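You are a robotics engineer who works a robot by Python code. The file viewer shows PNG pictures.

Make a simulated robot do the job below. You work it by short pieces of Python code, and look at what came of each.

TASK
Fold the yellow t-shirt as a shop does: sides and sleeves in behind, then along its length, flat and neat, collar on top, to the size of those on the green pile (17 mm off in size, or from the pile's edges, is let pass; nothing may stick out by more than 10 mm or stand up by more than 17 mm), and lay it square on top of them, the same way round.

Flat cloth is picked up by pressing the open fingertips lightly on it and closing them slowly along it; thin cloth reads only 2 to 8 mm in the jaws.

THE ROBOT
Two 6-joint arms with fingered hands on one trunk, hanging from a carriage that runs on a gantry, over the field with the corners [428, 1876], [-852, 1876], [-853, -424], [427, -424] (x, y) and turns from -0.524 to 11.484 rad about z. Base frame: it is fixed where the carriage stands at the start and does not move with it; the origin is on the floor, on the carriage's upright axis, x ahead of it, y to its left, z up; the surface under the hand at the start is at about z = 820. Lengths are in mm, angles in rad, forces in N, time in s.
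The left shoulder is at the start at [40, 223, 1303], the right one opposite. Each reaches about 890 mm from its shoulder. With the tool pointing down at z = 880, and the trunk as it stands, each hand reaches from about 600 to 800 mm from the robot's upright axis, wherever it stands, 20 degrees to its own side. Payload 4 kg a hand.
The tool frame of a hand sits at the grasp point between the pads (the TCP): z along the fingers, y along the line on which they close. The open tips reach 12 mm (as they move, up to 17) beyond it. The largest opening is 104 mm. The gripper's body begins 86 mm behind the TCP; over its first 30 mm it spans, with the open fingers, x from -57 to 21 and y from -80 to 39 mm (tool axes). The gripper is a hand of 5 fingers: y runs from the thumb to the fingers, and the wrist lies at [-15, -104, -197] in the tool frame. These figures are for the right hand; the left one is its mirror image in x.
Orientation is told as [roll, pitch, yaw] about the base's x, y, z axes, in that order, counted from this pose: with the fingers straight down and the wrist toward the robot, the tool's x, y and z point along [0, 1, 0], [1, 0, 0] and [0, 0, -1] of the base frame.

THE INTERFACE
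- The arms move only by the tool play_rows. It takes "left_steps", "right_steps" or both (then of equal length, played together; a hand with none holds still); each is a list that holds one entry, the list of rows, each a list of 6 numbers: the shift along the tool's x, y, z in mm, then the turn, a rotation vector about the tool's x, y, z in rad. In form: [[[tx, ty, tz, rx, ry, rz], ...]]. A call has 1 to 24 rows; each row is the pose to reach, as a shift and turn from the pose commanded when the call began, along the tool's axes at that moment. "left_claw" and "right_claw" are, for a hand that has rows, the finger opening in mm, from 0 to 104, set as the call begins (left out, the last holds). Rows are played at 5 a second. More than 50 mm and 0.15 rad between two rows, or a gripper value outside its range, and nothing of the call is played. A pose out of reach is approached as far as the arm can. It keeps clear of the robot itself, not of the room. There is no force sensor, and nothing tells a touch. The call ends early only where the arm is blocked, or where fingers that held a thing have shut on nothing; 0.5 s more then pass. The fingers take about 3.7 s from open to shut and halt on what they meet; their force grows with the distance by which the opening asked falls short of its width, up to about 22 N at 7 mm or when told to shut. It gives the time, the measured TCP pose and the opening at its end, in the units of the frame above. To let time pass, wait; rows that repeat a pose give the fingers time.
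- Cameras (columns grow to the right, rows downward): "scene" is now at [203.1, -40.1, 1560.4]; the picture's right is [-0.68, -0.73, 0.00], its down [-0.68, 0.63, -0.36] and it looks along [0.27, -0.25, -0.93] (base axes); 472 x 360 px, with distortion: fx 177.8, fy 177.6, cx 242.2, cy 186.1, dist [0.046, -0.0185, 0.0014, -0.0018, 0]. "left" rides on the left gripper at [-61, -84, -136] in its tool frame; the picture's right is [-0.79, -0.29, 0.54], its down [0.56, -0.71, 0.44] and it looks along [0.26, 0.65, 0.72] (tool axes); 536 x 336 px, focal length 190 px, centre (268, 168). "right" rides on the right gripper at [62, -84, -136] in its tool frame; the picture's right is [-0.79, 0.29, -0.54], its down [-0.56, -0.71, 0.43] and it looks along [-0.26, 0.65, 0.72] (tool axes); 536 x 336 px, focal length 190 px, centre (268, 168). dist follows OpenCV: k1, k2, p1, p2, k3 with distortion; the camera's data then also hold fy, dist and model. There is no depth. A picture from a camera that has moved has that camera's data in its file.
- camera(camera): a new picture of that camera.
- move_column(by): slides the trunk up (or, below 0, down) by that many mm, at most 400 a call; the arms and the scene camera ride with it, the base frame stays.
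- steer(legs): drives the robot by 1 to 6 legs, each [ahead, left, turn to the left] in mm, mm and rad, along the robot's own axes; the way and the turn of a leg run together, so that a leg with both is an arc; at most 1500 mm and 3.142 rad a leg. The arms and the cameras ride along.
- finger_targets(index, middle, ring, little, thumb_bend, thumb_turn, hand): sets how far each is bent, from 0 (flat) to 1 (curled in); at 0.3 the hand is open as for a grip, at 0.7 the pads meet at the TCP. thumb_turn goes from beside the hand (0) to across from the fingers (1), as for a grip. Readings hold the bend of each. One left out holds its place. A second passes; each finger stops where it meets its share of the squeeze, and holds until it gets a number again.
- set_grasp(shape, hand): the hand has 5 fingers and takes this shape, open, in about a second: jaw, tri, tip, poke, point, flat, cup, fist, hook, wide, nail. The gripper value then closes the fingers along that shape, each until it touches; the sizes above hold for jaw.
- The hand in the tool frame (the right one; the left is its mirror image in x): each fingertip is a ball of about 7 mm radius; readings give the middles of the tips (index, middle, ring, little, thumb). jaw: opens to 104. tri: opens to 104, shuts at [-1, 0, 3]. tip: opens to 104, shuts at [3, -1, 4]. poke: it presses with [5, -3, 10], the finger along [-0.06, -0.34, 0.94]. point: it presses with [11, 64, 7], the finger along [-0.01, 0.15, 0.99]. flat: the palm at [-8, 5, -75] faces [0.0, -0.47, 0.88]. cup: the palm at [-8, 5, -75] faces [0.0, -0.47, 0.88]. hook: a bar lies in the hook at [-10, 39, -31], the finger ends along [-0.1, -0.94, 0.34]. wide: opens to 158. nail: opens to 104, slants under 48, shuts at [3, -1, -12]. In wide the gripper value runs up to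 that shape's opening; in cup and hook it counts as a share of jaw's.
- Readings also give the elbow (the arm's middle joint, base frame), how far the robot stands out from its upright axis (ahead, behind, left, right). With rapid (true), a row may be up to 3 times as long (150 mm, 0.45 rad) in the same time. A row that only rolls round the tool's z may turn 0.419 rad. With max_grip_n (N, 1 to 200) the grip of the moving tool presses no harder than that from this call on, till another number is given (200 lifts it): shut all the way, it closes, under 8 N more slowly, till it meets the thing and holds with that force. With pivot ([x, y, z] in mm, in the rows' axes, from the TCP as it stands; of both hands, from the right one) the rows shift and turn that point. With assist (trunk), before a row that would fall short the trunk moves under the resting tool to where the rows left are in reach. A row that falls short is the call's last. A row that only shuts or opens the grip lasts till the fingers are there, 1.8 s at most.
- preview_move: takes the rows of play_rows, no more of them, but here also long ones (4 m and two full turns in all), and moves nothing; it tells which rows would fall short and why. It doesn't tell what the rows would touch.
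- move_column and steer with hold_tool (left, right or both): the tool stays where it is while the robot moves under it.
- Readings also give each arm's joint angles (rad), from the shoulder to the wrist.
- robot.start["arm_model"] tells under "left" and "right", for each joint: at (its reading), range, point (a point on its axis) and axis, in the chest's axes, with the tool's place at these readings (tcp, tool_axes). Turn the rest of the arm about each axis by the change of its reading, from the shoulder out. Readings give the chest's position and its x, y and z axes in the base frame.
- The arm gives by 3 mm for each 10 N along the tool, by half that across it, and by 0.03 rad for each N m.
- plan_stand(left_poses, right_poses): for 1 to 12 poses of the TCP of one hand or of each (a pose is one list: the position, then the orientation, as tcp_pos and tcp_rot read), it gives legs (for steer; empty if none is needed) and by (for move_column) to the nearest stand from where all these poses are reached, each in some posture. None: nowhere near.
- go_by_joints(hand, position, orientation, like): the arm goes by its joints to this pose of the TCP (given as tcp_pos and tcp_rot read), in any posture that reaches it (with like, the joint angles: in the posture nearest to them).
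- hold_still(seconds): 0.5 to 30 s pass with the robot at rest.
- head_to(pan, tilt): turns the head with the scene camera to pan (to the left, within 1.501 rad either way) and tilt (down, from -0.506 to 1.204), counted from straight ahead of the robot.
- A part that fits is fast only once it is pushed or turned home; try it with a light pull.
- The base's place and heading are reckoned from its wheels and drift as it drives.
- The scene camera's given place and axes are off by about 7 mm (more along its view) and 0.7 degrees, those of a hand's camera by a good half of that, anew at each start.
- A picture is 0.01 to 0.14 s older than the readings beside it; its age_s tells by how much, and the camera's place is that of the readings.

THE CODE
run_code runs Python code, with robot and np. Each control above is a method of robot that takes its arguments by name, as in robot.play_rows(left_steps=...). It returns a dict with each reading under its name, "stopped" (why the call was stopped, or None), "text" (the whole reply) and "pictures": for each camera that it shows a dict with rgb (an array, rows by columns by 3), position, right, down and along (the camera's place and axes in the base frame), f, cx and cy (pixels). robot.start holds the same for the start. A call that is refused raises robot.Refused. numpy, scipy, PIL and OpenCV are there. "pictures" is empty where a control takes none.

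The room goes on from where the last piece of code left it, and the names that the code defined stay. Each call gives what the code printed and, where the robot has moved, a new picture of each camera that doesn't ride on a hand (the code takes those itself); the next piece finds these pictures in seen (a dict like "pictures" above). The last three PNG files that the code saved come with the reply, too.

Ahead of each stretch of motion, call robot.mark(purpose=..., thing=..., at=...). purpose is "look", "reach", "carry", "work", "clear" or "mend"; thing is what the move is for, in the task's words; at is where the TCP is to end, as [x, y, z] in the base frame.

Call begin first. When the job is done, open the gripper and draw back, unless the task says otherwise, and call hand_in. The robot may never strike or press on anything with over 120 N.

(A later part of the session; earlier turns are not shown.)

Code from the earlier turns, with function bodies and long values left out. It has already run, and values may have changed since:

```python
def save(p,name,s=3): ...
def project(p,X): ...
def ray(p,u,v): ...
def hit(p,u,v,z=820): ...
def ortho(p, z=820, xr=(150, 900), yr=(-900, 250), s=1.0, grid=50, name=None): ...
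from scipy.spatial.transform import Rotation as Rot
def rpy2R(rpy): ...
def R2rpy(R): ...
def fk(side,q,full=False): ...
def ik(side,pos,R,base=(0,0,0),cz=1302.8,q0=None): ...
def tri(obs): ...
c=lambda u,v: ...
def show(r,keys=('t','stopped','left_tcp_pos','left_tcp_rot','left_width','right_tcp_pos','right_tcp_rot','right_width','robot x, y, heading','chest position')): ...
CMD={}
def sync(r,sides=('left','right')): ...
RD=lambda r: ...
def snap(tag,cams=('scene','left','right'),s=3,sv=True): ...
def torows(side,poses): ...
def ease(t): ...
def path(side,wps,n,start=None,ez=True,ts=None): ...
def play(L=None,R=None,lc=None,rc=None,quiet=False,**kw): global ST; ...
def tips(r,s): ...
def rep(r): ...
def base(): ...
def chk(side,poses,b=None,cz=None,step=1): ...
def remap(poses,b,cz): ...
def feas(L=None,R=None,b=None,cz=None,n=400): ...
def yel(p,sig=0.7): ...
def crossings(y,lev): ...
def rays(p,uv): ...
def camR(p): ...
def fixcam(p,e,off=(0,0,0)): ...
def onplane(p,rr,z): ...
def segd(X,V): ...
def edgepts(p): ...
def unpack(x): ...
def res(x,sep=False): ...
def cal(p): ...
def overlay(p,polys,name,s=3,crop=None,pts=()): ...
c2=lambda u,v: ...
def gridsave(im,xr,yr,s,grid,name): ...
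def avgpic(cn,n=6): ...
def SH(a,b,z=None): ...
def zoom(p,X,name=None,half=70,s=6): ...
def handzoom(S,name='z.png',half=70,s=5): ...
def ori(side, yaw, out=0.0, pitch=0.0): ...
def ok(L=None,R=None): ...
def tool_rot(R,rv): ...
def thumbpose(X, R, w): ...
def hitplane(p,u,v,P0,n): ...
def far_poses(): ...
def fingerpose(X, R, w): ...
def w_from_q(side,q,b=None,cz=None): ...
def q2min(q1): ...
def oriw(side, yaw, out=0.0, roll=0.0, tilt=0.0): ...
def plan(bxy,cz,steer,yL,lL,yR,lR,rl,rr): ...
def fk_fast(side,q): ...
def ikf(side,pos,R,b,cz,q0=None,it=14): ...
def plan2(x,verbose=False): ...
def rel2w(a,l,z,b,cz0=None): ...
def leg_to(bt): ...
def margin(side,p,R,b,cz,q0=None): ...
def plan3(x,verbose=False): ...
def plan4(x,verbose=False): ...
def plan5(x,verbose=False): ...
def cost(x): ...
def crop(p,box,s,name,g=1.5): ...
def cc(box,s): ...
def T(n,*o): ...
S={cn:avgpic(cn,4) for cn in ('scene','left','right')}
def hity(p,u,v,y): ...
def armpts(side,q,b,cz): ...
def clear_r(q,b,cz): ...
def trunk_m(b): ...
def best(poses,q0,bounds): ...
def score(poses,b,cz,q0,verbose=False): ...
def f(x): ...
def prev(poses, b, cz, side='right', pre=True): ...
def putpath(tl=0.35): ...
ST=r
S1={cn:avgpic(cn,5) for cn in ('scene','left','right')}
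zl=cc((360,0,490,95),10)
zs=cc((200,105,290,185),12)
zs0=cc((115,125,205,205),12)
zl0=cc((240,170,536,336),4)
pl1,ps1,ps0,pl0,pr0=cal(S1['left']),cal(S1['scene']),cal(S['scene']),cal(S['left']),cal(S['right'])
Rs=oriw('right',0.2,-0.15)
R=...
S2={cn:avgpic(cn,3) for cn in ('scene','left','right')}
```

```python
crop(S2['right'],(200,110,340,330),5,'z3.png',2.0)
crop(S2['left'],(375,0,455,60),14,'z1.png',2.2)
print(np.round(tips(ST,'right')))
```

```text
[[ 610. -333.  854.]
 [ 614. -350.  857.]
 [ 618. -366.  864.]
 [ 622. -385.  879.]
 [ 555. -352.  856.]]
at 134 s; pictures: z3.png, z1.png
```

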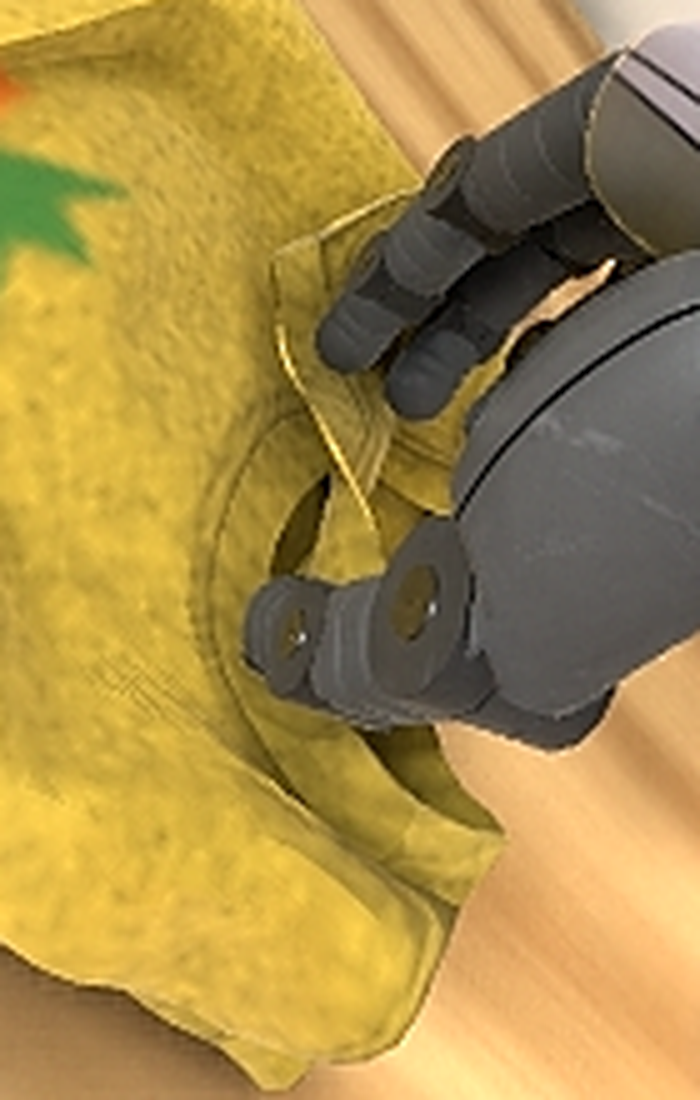

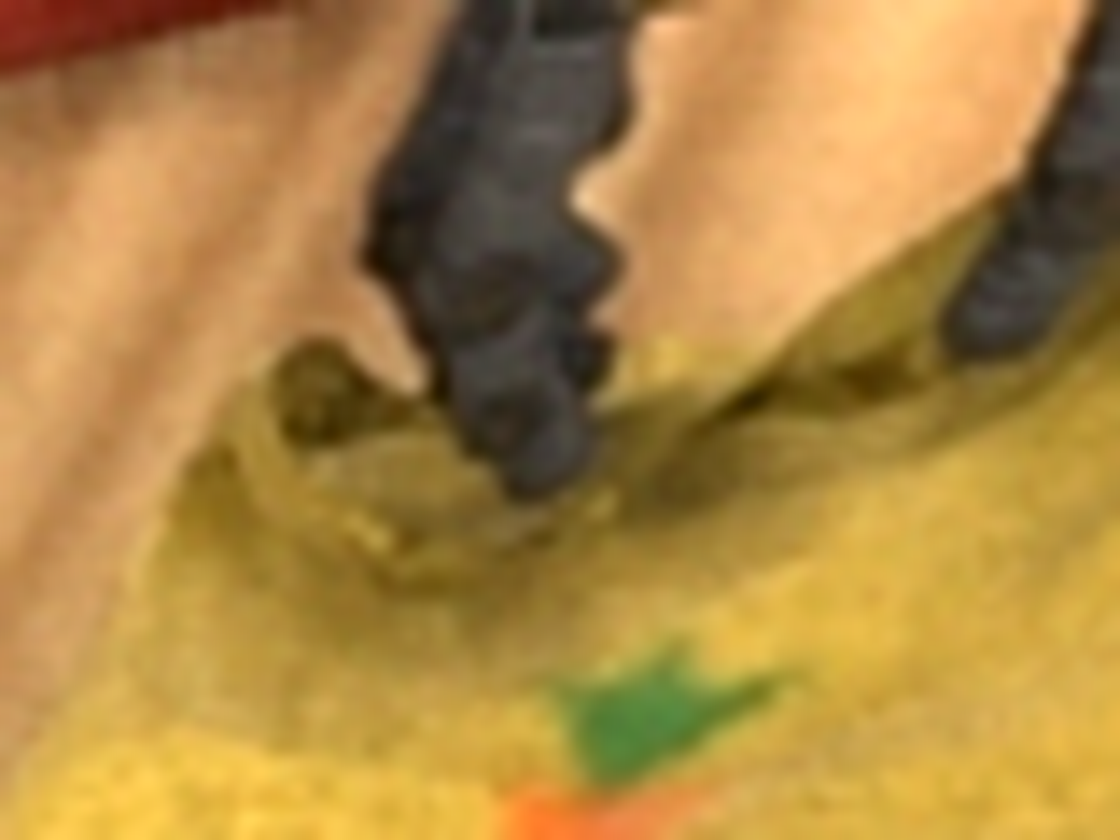

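```python
zr=cc((200,110,340,330),5); zl=cc((375,0,455,60),14)
pl2,pr2,ps2=cal(S2['left']),cal(S2['right']),cal(S2['scene'])
T('far collar pt',(pl2,*zl(400,575)),(pr2,*zr(272,255)))
T('collar edge kink',(pl2,*zl(530,545)),(pr2,*zr(283,345)))
T('collar edge 2',(pl2,*zl(600,505)),(pr2,*zr(310,410)))
T('seam pt',(pl2,*zl(358,525)),(pr2,*zr(320,238)))
T('leaf far tip',(pl2,*zl(553,685)),(pr2,*zr(128,190)))
T('leaf mid tip',(pl2,*zl(683,645)),(pr2,*zr(92,265)))
T('front neck centre',(pl2,*zl(780,430)),(pr2,*zr(275,545)))
for z in(835,850,865): print(z,'near collar pt',np.round(hit(pr2,*zr(505,835),z)),'near shoulder',np.round(hit(pr2,*zr(385,1055),z)),'hem corner',np.round(hit(pr2,*zr(275,1088),z)))
```

```text
far collar pt [ 628.8 -315.7  841.2] [[0.9, 1.2], [3.2, -1.4]]
collar edge kink [ 614.4 -330.3  836.9] [[0.3, 0.4], [1.0, -0.5]]
collar edge 2 [ 608.4 -344.2  834.7] [[0.1, 0.0], [0.1, -0.1]]
seam pt [ 637.2 -320.2  848.1] [[0.9, 1.4], [3.5, -1.5]]
leaf far tip [ 599.5 -283.4  844.9] [[-0.5, -0.6], [-1.9, 0.8]]
leaf mid tip [ 582.7 -289.3  845. ] [[-0.3, -0.3], [-1.1, 0.5]]
front neck centre [ 583.4 -356.3  833.8] [[1.1, 1.0], [3.2, -1.9]]
835 near collar pt [ 571. -435.  835.] near shoulder [ 524. -423.  835.] hem corner [ 510. -403.  835.]
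850 near collar pt [ 562. -419.  850.] near shoulder [ 520. -408.  850.] hem corner [ 507. -391.  850.]
865 near collar pt [ 553. -404.  865.] near shoulder [ 516. -394.  865.] hem corner [ 504. -379.  865.]
at 134 s; pictures: none, as the robot has not moved
```

```python
R=path('right',[((590,-332,859),Rs),((592,-333,849),Rs),((594,-350,847.5),Rs),((601,-410,847),Rs)],22,ts=[0,0.3,0.45,0.58,1])
ok(R=R)
robot.mark(purpose='work',thing='collar of the yellow t-shirt',at=[601,-410,847])
play(R=R,rc=72)
S3={cn:avgpic(cn,3) for cn in ('scene','left','right')}
crop(S3['left'],(360,0,490,95),9,'z1.png',1.9); crop(S3['scene'],(200,105,290,185),10,'z2.png',1.5); crop(S3['right'],(0,0,400,336),3,'z3.png',1.7)
```

```text
t 142.6 stopped None chest [7.8, 98.6, 1299.7]
  left [565.4, 227.7, 1075.2] [-0.1, -0.002, -0.602] err [ 0.1 -0.2  0. ] w 44.5 bend [0.53, 0.53, 0.53, 0.53, 0.52, 1.0]
     tips [[-7.8, 29.9, 3.4], [9.7, 29.0, 3.4], [27.6, 30.2, 0.7], [49.0, 29.8, -12.3], [0.1, -29.1, 3.1]]
  right [601.1, -409.9, 847.1] [-0.15, 0.002, 0.199] err [0.1 0.1 0.1] w 72.2 bend [0.42, 0.43, 0.42, 0.43, 0.43, 0.99]
     tips [[9.1, 42.9, 3.3], [-10.6, 42.2, 4.2], [-30.0, 42.3, 0.5], [-52.2, 42.9, -13.1], [0.4, -44.3, 2.9]]
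at 143 s; pictures: scene, z1.png, z2.png, z3.png
```

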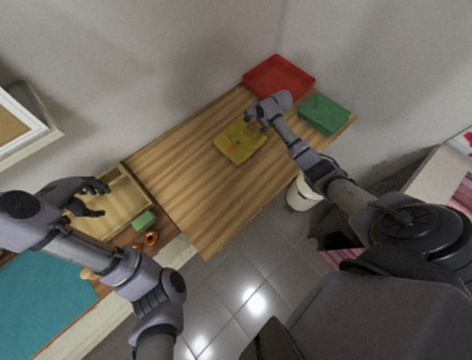

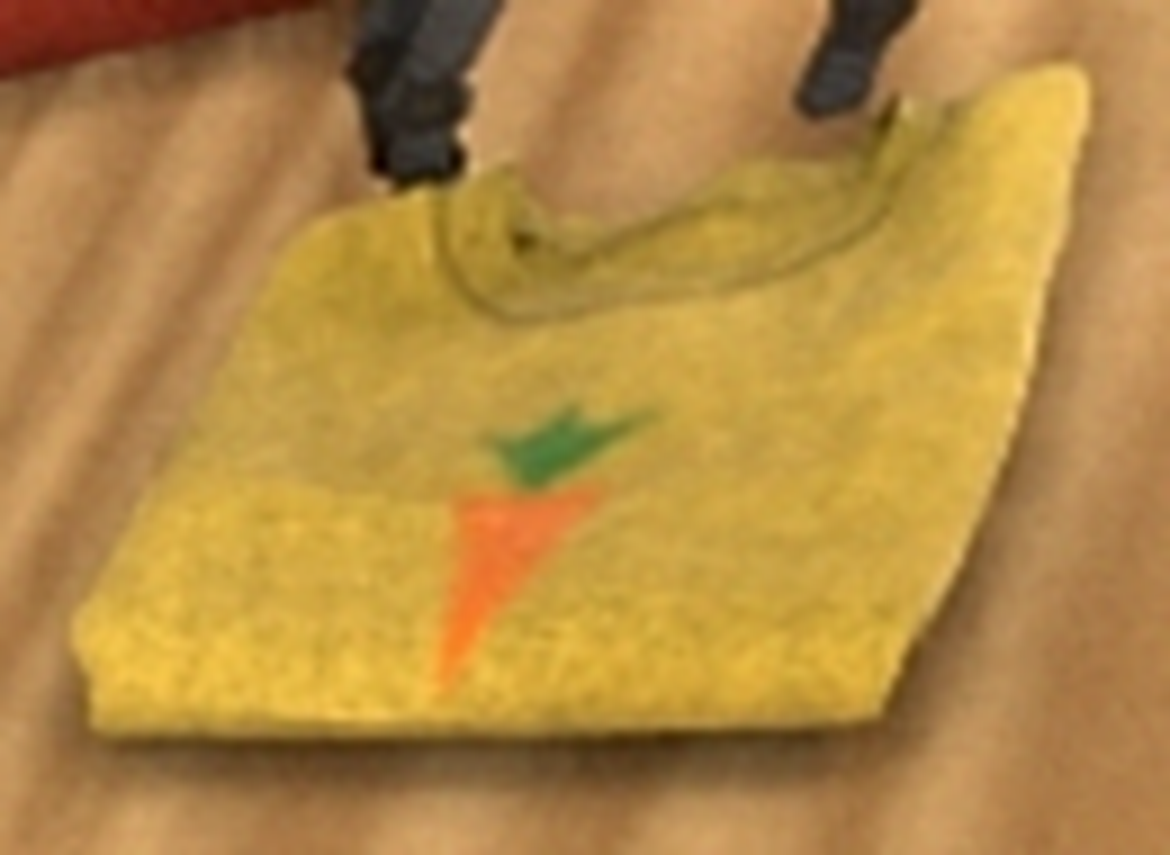

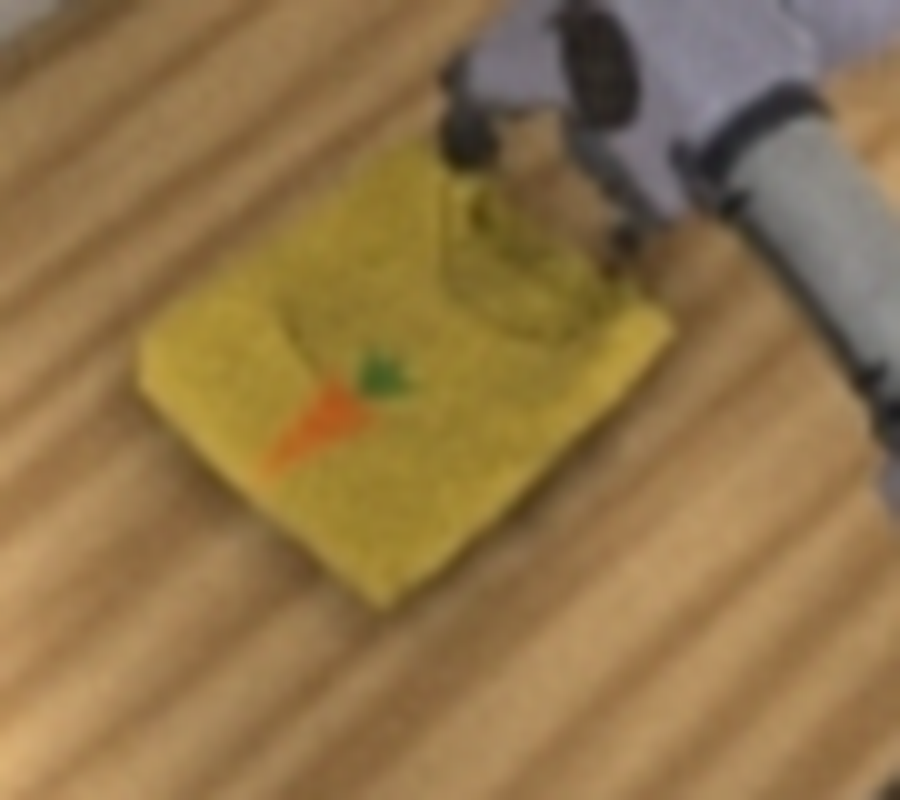

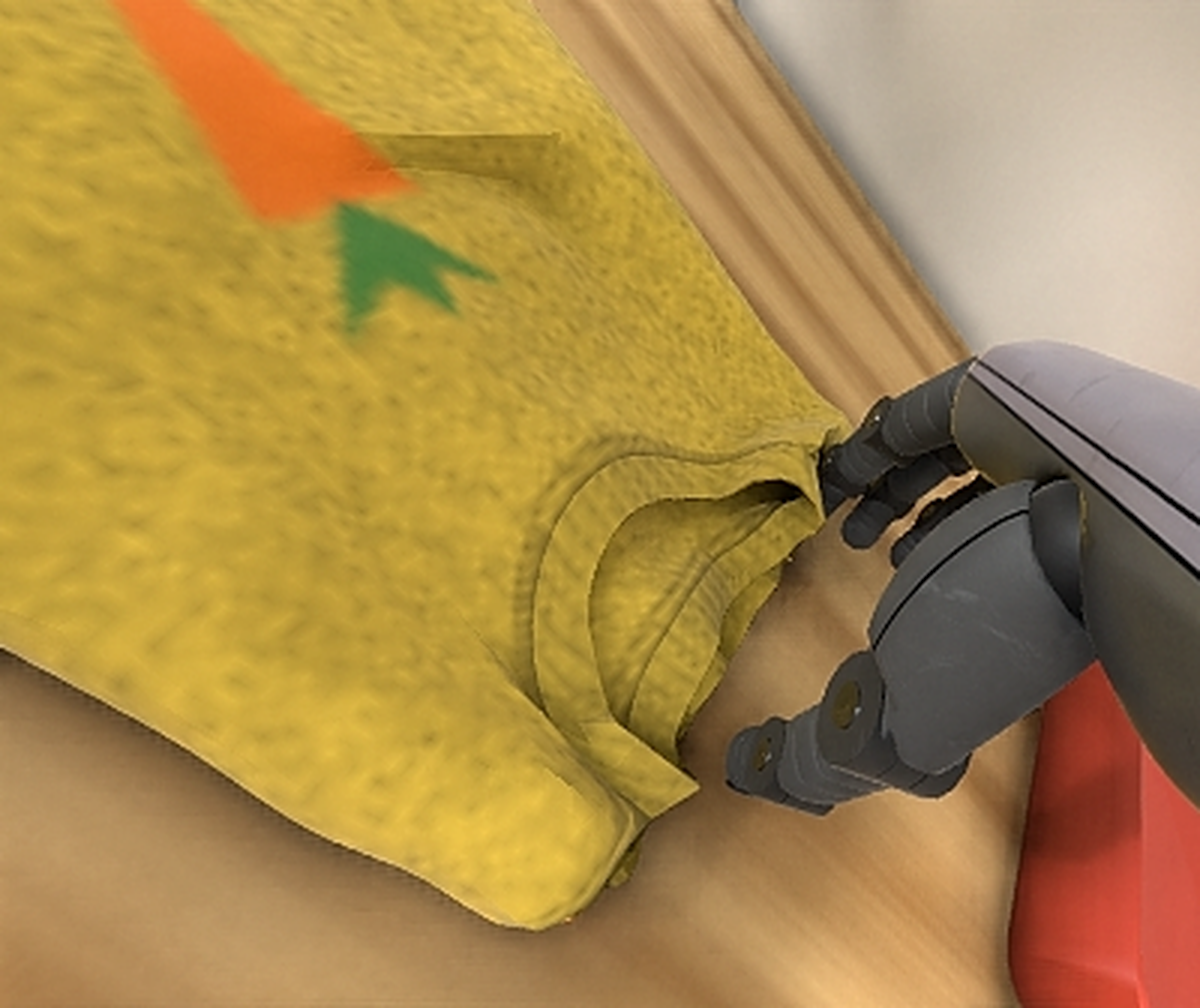

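```python
zr=cc((0,0,400,336),3); zl=cc((360,0,490,95),9); zs=cc((200,105,290,185),10)
pl3,pr3,ps3=cal(S3['left']),cal(S3['right']),cal(S3['scene'])
T('near collar pt',(pl3,*zl(900,95)),(pr3,*zr(698,788)))
T('far collar pt',(pl3,*zl(510,163)),(pr3,*zr(823,515)))
T('far seam',(pl3,*zl(437,190)),(pr3,*zr(820,452)))
T('near shoulder',(pl3,*zl(1078,70)),(pr3,*zr(545,925)),(ps3,*zs(672,325)))
T('leaf far tip',(pl3,*zl(482,437)),(pr3,*zr(497,278)))
T('leaf mid tip',(pl3,*zl(578,400)),(pr3,*zr(458,313)))
T('leaf near tip',(pl3,*zl(665,410)),(pr3,*zr(350,335)))
T('carrot far',(pl3,*zl(455,498)),(pr3,*zr(418,187)))
T('carrot near',(pl3,*zl(608,483)),(pr3,*zr(265,222)))
T('neck seam bottom',(pl3,*zl(640,298)),(pr3,*zr(555,520)))
ortho(ps3,845,(450,750),(-470,-150),3,25,'z3.png');ortho(pl3,845,(450,750),(-470,-150),3,25,'z1.png');ortho(pr3,845,(450,750),(-470,-150),3,25,'z2.png');
```

```text
near collar pt [ 545.8 -413.6  839.5] [[0.2, 0.1], [0.4, -0.4]]
far collar pt [ 627.8 -394.9  851.1] [[-0.2, -0.4], [-1.0, 0.4]]
far seam [ 641.2 -379.7  855.7] [[-0.2, -0.3], [-0.9, 0.4]]
near shoulder [ 509.3 -398.6  846.3] [[1.5, -0.1], [3.7, -2.3], [-0.2, 0.0]]
leaf far tip [ 601.4 -287.5  841.8] [[-0.1, -0.1], [-0.3, 0.2]]
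leaf mid tip [ 582.8 -293.5  845.5] [[-0.2, -0.1], [-0.7, 0.3]]
leaf near tip [ 562.5 -288.7  843.3] [[0.2, 0.1], [0.8, -0.3]]
carrot far [ 600.2 -262.   843.3] [[-0.2, -0.2], [-1.0, 0.4]]
carrot near [ 566.8 -262.5  843.2] [[0.3, 0.1], [1.1, -0.4]]
neck seam bottom [ 576.9 -344.   834.9] [[2.5, 1.0], [7.1, -4.5]]
at 143 s; pictures: z3.png, z1.png, z2.png
```

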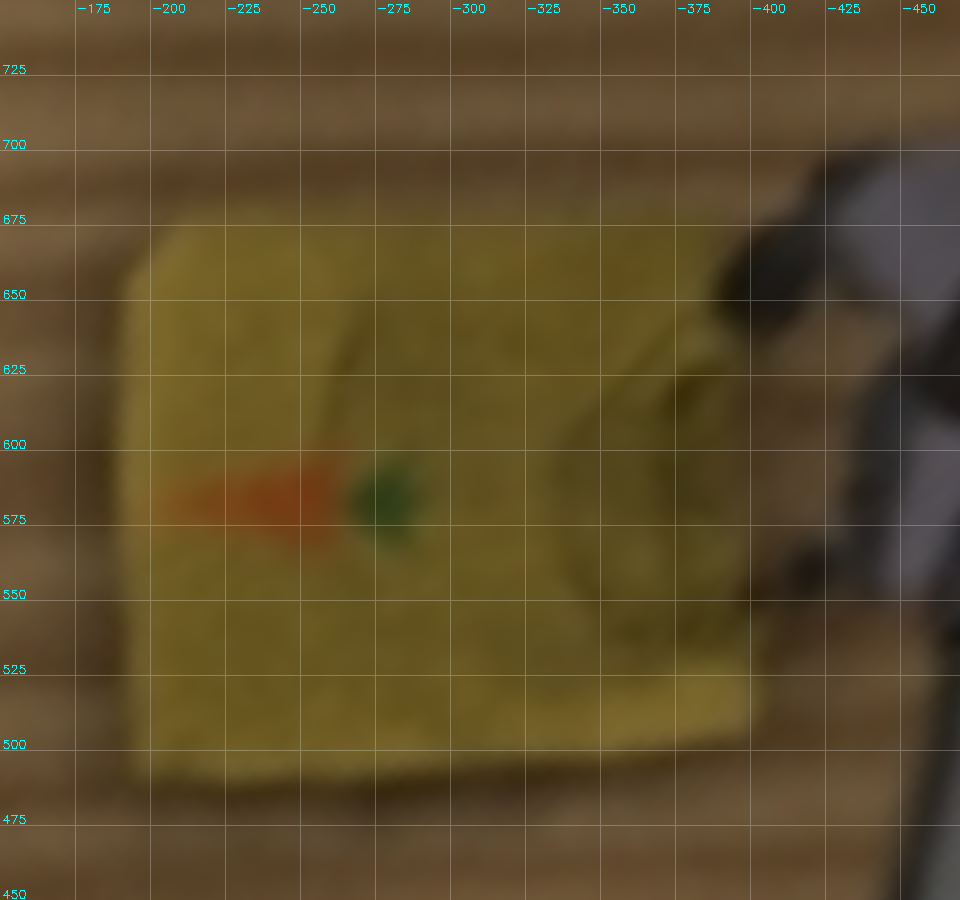

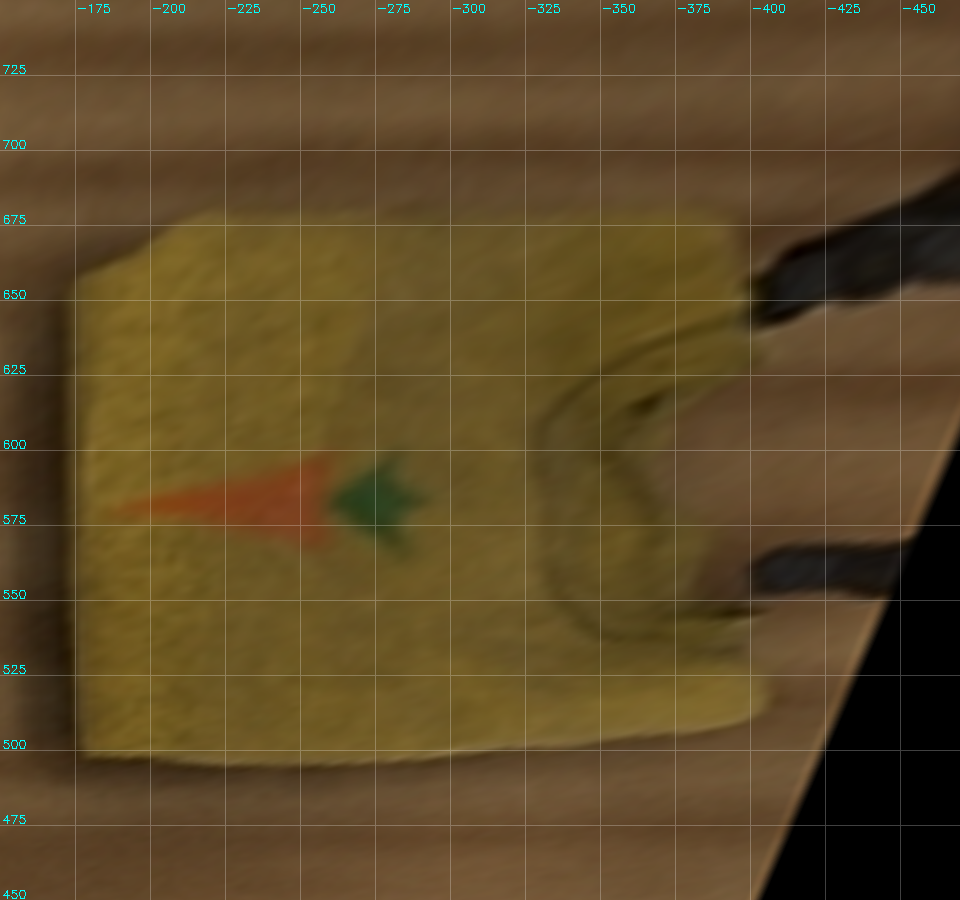

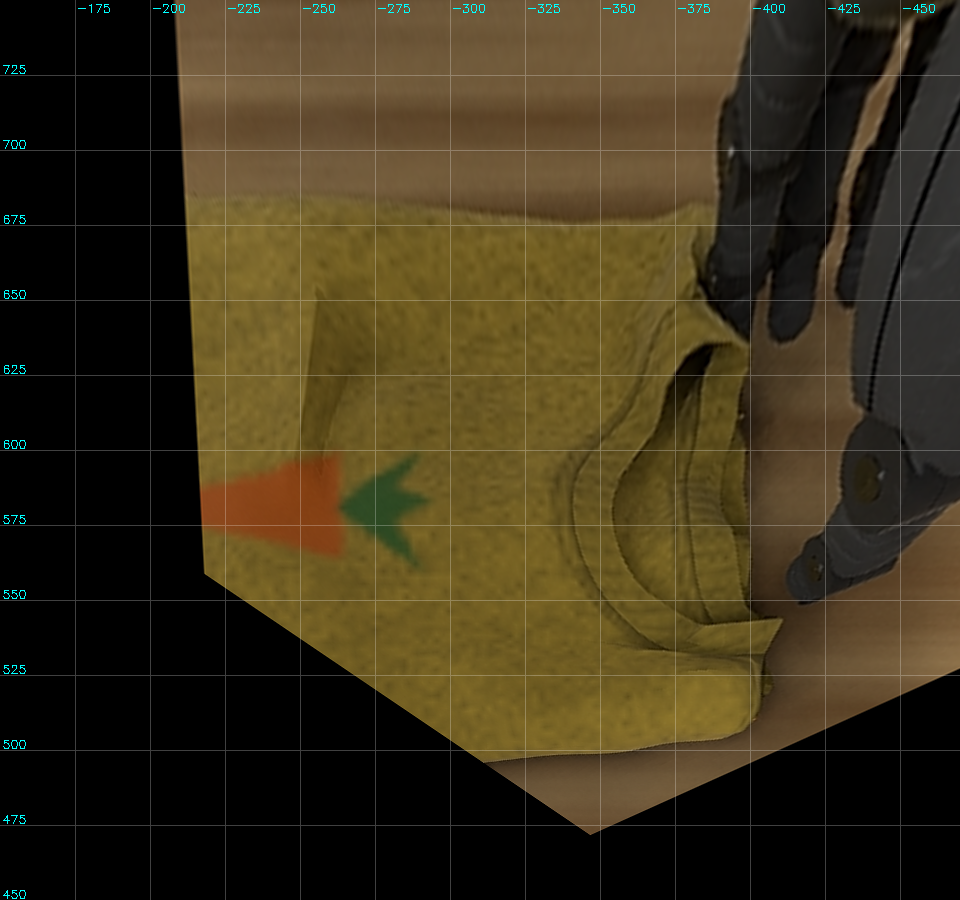

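```python
YP=-1.54
Rp=oriw('right',YP,0,0,0.4)
R=path('right',[((603,-428,856),Rs),((601,-418,905),oriw('right',-0.05,-0.08)),((593,-310,930),oriw('right',-0.85,0,0,0.2)),((588,-203,880),Rp)],24,ts=[0,0.12,0.28,0.62,1],ez=False)
print(max(np.linalg.norm(Rot.from_matrix(R[i][1].T@R[i+1][1]).as_rotvec()) for i in range(23)))
ok(R=R)
robot.mark(purpose='reach',thing='yellow t-shirt',at=[588,-203,880])
play(R=R,rc=33)
S4={cn:avgpic(cn,4) for cn in ('scene','left','right')}
save(S4['left'],'z1.png',2); ortho(cal(S4['scene']),845,(450,750),(-470,-150),3,25,'z2.png'); crop(S4['right'],(0,0,536,336),2,'z3.png',1.5)
```

```text
0.10039158673702038
t 151.2 stopped None chest [7.7, 98.7, 1299.7]
  left [565.2, 227.7, 1075.1] [-0.1, -0.002, -0.602] err [-0.1 -0.2 -0.1] w 44.5 bend [0.53, 0.53, 0.53, 0.53, 0.52, 1.0]
     tips [[-7.8, 29.9, 3.4], [9.7, 29.0, 3.4], [27.6, 30.2, 0.7], [49.0, 29.8, -12.3], [0.1, -29.1, 3.1]]
  right [587.4, -203.8, 879.7] [0.0, -0.407, -1.545] err [-0.6 -0.8 -0.3] w 34.3 bend [0.57, 0.57, 0.57, 0.57, 0.56, 1.0]
     tips [[7.9, 24.5, 3.9], [-9.5, 22.8, 4.4], [-27.7, 24.1, -0.4], [-48.0, 25.4, -11.7], [0.5, -24.1, 3.5]]
at 151 s; pictures: scene, z1.png, z2.png, z3.png
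```

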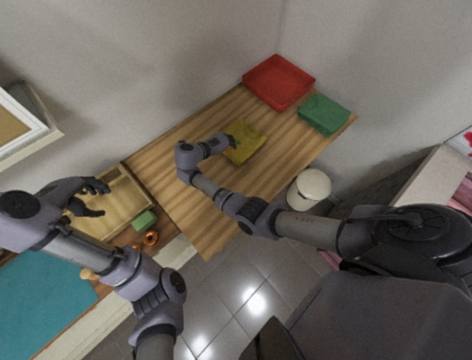

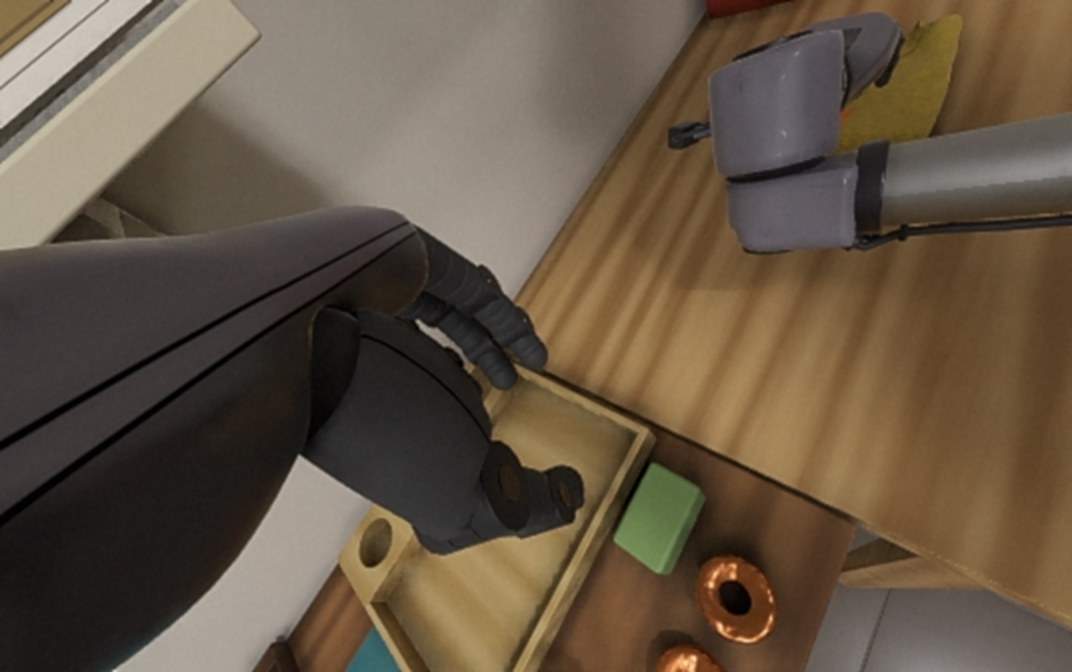

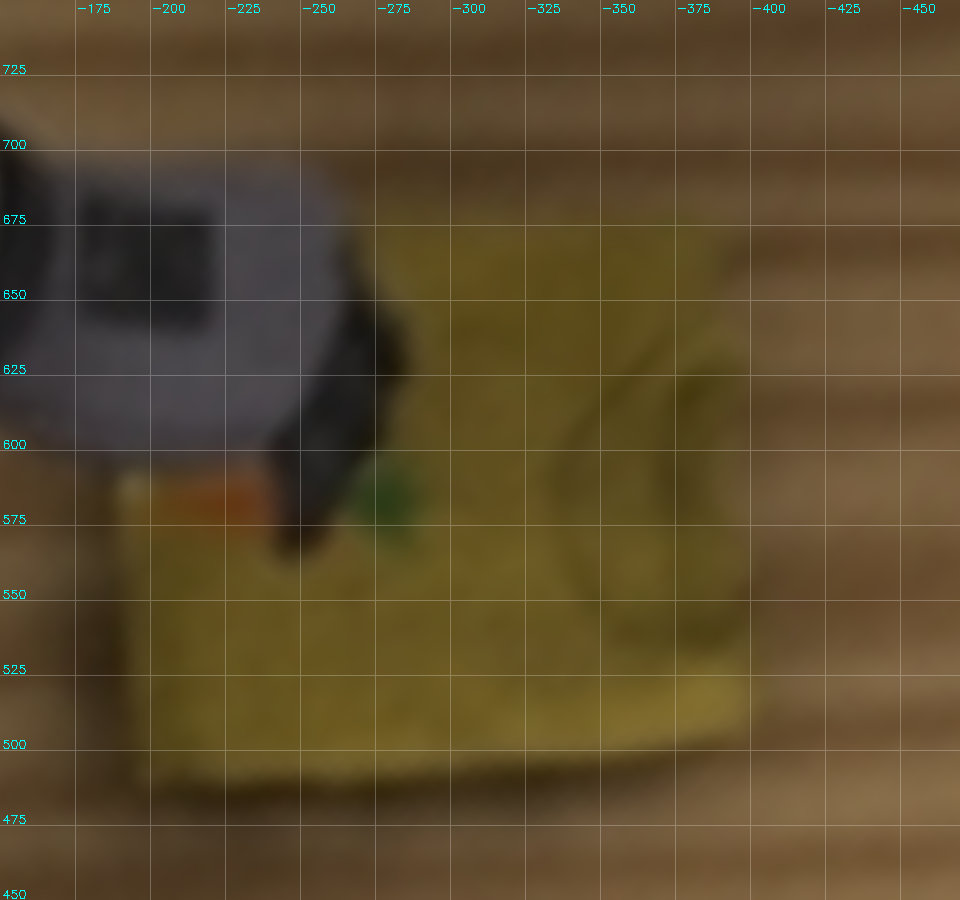

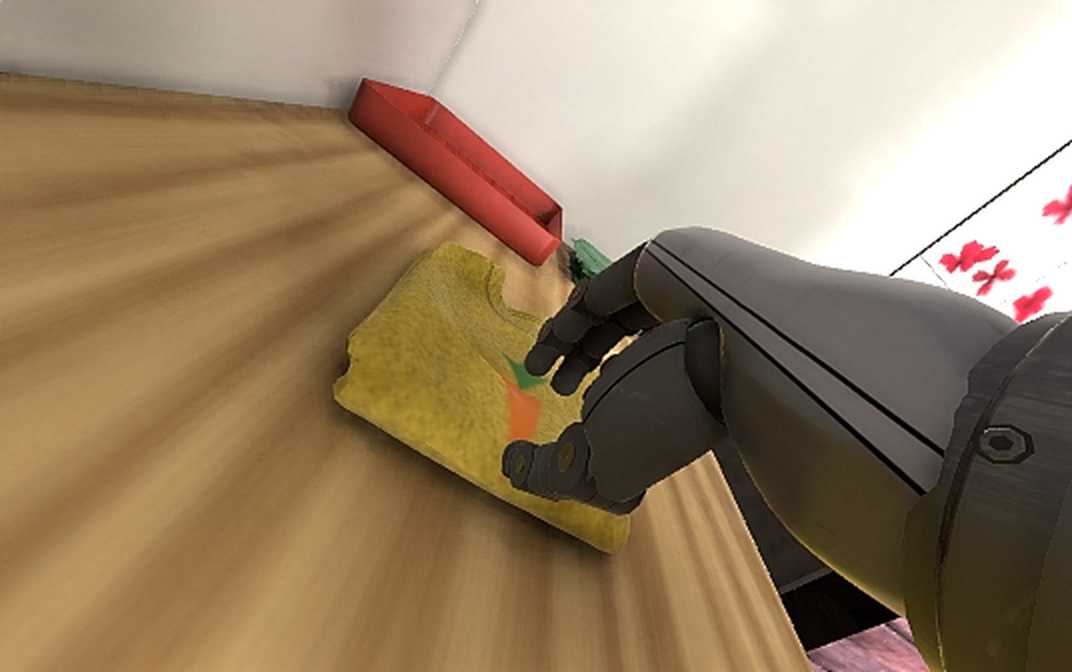

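```python
Rg=oriw('right',YP,0.03,0,0.1)
pg=thumbpose((589,-180.5,827.6),Rg,37.5)[0]; print(pg)
R=path('right',[(pg+[0,8,24],oriw('right',YP,0.02,0,0.17)),(pg,Rg)],10)
ok(R=R)
robot.mark(purpose='reach',thing='yellow t-shirt',at=[float(v) for v in pg])
play(R=R,rc=39)
print(np.round(tips(ST,'right'),1))
S5={cn:avgpic(cn,3) for cn in ('scene','left','right')}
crop(S5['left'],(360,0,490,95),8,'z1.png',1.9); crop(S5['right'],(60,60,400,336),3,'z3.png',1.5)
```

```text
[ 589.73619694 -207.12541126  833.08525197]
t 153.6 stopped None chest [7.8, 98.7, 1299.8]
  left [565.5, 227.9, 1075.3] [-0.1, -0.002, -0.602] err [0.2 0.  0.1] w 44.5 bend [0.53, 0.53, 0.53, 0.53, 0.52, 1.0]
     tips [[-7.8, 29.9, 3.4], [9.7, 29.0, 3.4], [27.6, 30.2, 0.7], [49.0, 29.8, -12.3], [0.1, -29.1, 3.1]]
  right [590.4, -207.5, 835.0] [0.03, -0.108, -1.546] err [ 0.7 -0.4  1.9] w 39.8 bend [0.55, 0.56, 0.55, 0.55, 0.54, 1.0]
     tips [[8.1, 25.7, 3.9], [-9.9, 25.4, 3.8], [-28.1, 26.0, -0.2], [-49.1, 27.0, -11.7], [-0.6, -27.2, 2.7]]
[[ 599.3 -233.2  834.1]
 [ 581.3 -233.4  833.7]
 [ 563.  -234.1  837.2]
 [ 541.6 -234.5  848.1]
 [ 589.2 -180.8  829.4]]
at 154 s; pictures: scene, z1.png, z3.png
```

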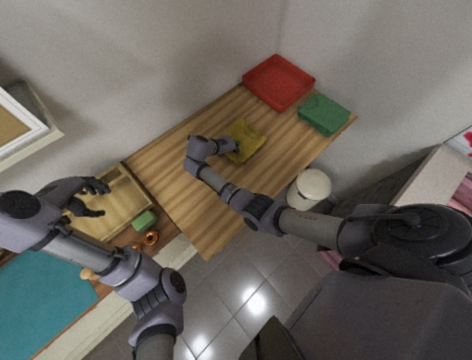

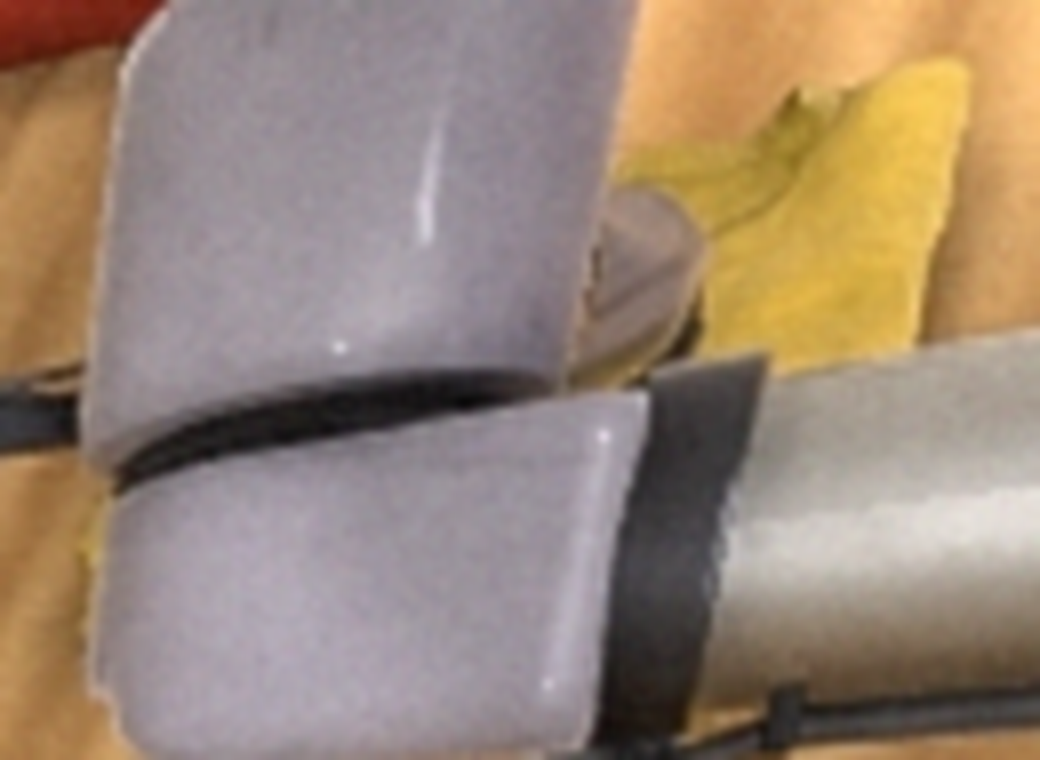

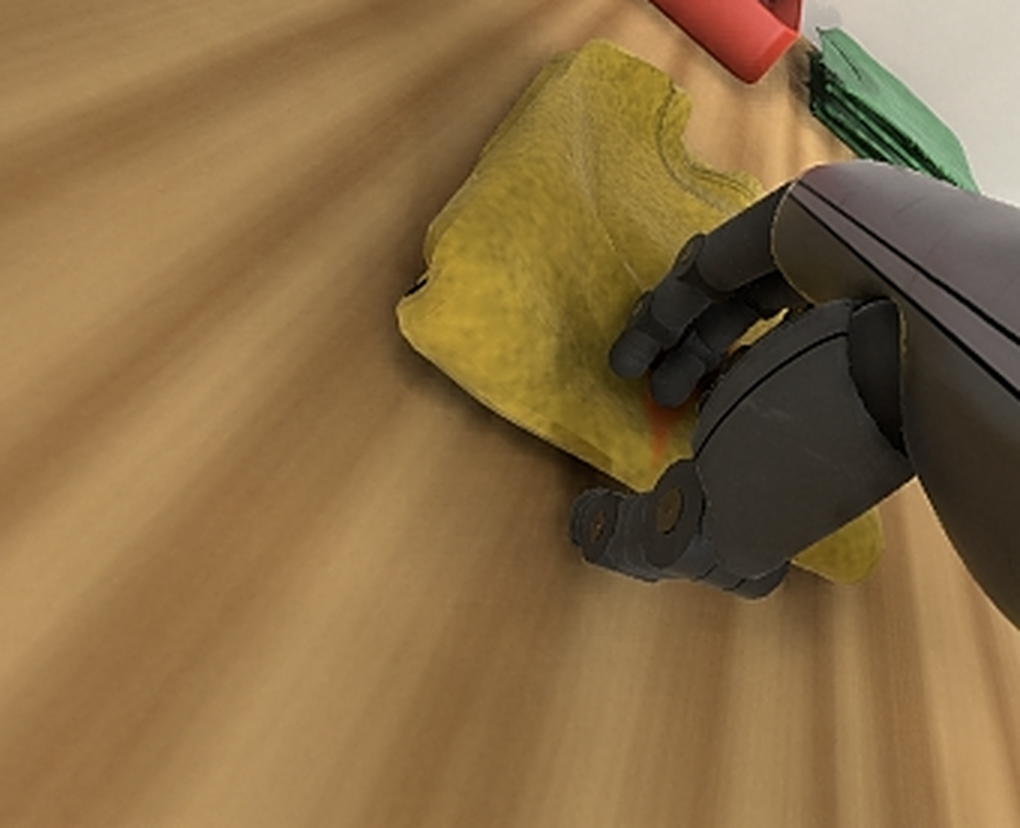

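```python
F=CMD['right'][0]+CMD['right'][1]@np.array([0,25.5,3.85]); print(F)
R=[]
for k in range(1,10):
    w=max(39.8-5.3*k,4); fy=max(w/2+5.7,7.5)
    tl_=min(np.arcsin(5.0/(w+14)),0.28)
    Rk=oriw('right',YP,0.03,0,tl_)
    R.append((F-Rk@np.array([0,fy,3.85]),Rk))
print([np.round(p_,1).tolist() for p_,_ in R])
ok(R=R)
play(R=R,rc=0)
print(np.round(tips(ST,'right'),1))
S6={cn:avgpic(cn,3) for cn in ('scene','left','right')}
crop(S6['scene'],(200,105,290,185),10,'z2.png',1.5); crop(S6['right'],(60,60,400,336),3,'z3.png',1.5)
```

```text
[ 590.64471406 -232.86643422  831.80196178]
[[589.8, -209.7, 833.3], [589.9, -212.3, 833.3], [590.0, -214.9, 833.3], [590.1, -217.5, 833.3], [590.1, -220.0, 833.3], [590.2, -222.6, 833.3], [590.3, -224.4, 833.4], [590.3, -224.4, 833.4], [590.3, -224.4, 833.4]]
t 158.9 stopped None chest [8.0, 98.4, 1299.6]
  left [565.7, 227.5, 1075.2] [-0.101, -0.002, -0.602] err [ 0.4 -0.4  0. ] w 44.5 bend [0.53, 0.53, 0.53, 0.53, 0.52, 1.0]
     tips [[-7.8, 29.9, 3.4], [9.7, 29.0, 3.4], [27.6, 30.2, 0.7], [49.0, 29.8, -12.3], [0.1, -29.1, 3.1]]
  right [592.2, -224.9, 836.9] [0.033, -0.283, -1.541] err [ 1.9 -0.5  3.5] w 0.0 bend [0.7, 0.71, 0.71, 0.72, 0.7, 1.0]
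     tips [[6.2, 2.4, 3.5], [-10.0, 4.5, 3.8], [-25.9, 0.6, 0.9], [-42.9, 0.5, -11.7], [-0.8, -12.1, 3.9]]
[[ 598.6 -227.9  834.4]
 [ 582.5 -230.7  834.2]
 [ 566.4 -226.7  835.4]
 [ 548.9 -223.8  846.9]
 [ 591.2 -214.4  829.8]]
at 160 s; pictures: scene, z2.png, z3.png
```

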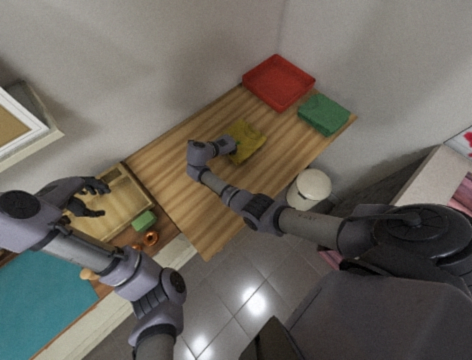

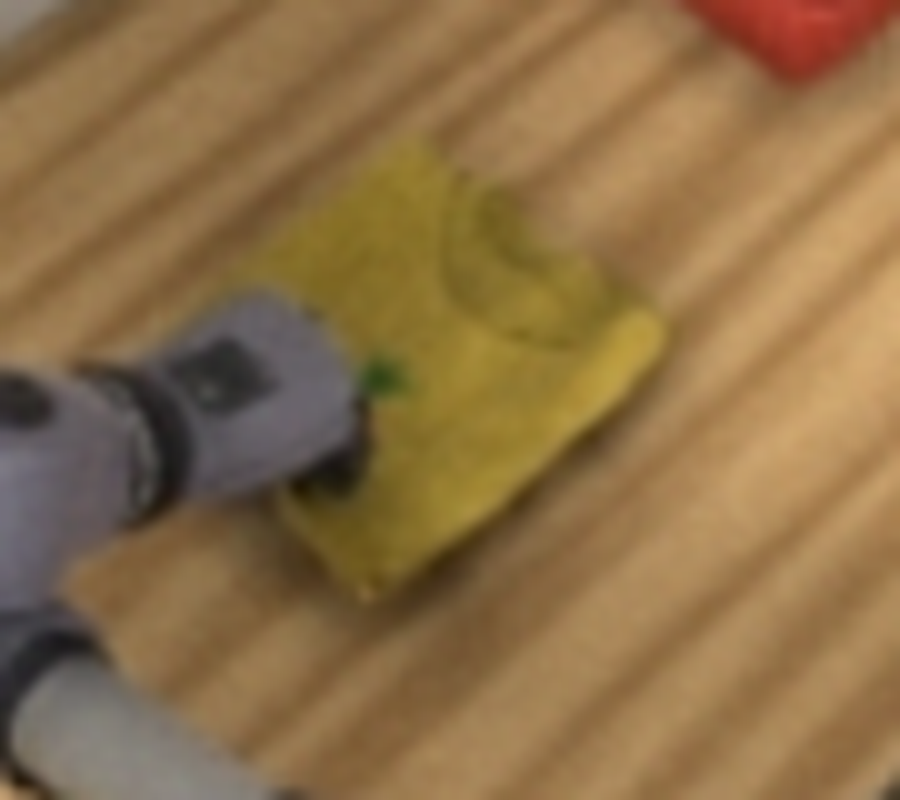

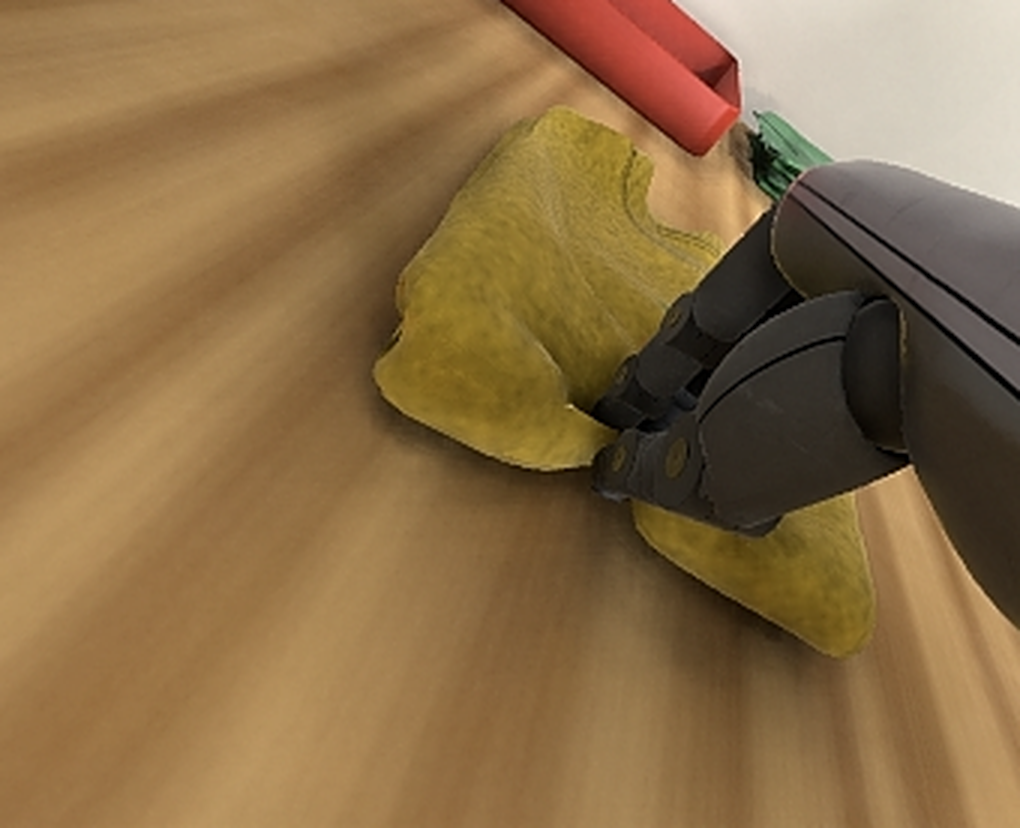

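```python
Rk=CMD['right'][1]
R=path('right',[((590.5,-226,860),Rk),((591,-243,925),oriw('right',YP,0.02,0,0.25))],10)
ok(R=R)
robot.mark(purpose='carry',thing='yellow t-shirt',at=[591,-243,925])
play(R=R)
S7={cn:avgpic(cn,3) for cn in ('scene','left','right')}
crop(S7['left'],(330,0,500,130),6,'z1.png',1.9); crop(S7['scene'],(200,105,290,185),10,'z2.png',1.5); crop(S7['right'],(60,60,400,336),3,'z3.png',1.5)
```

```text
t 164.0 stopped None chest [7.8, 98.6, 1299.7]
  left [565.4, 227.7, 1075.3] [-0.1, -0.002, -0.602] err [ 0.1 -0.2  0.1] w 44.5 bend [0.53, 0.53, 0.53, 0.53, 0.52, 1.0]
     tips [[-7.8, 29.9, 3.4], [9.7, 29.0, 3.4], [27.6, 30.2, 0.7], [49.0, 29.8, -12.3], [0.1, -29.1, 3.1]]
  right [591.1, -243.7, 924.9] [0.021, -0.253, -1.543] err [ 0.1 -0.7 -0.1] w 0.0 bend [0.69, 0.71, 0.71, 0.72, 0.7, 1.0]
     tips [[6.2, 2.4, 3.5], [-10.0, 4.5, 3.8], [-26.5, 0.4, 1.3], [-42.9, 0.5, -11.7], [-1.4, -10.5, 4.2]]
at 164 s; pictures: scene, z1.png, z2.png, z3.png
```

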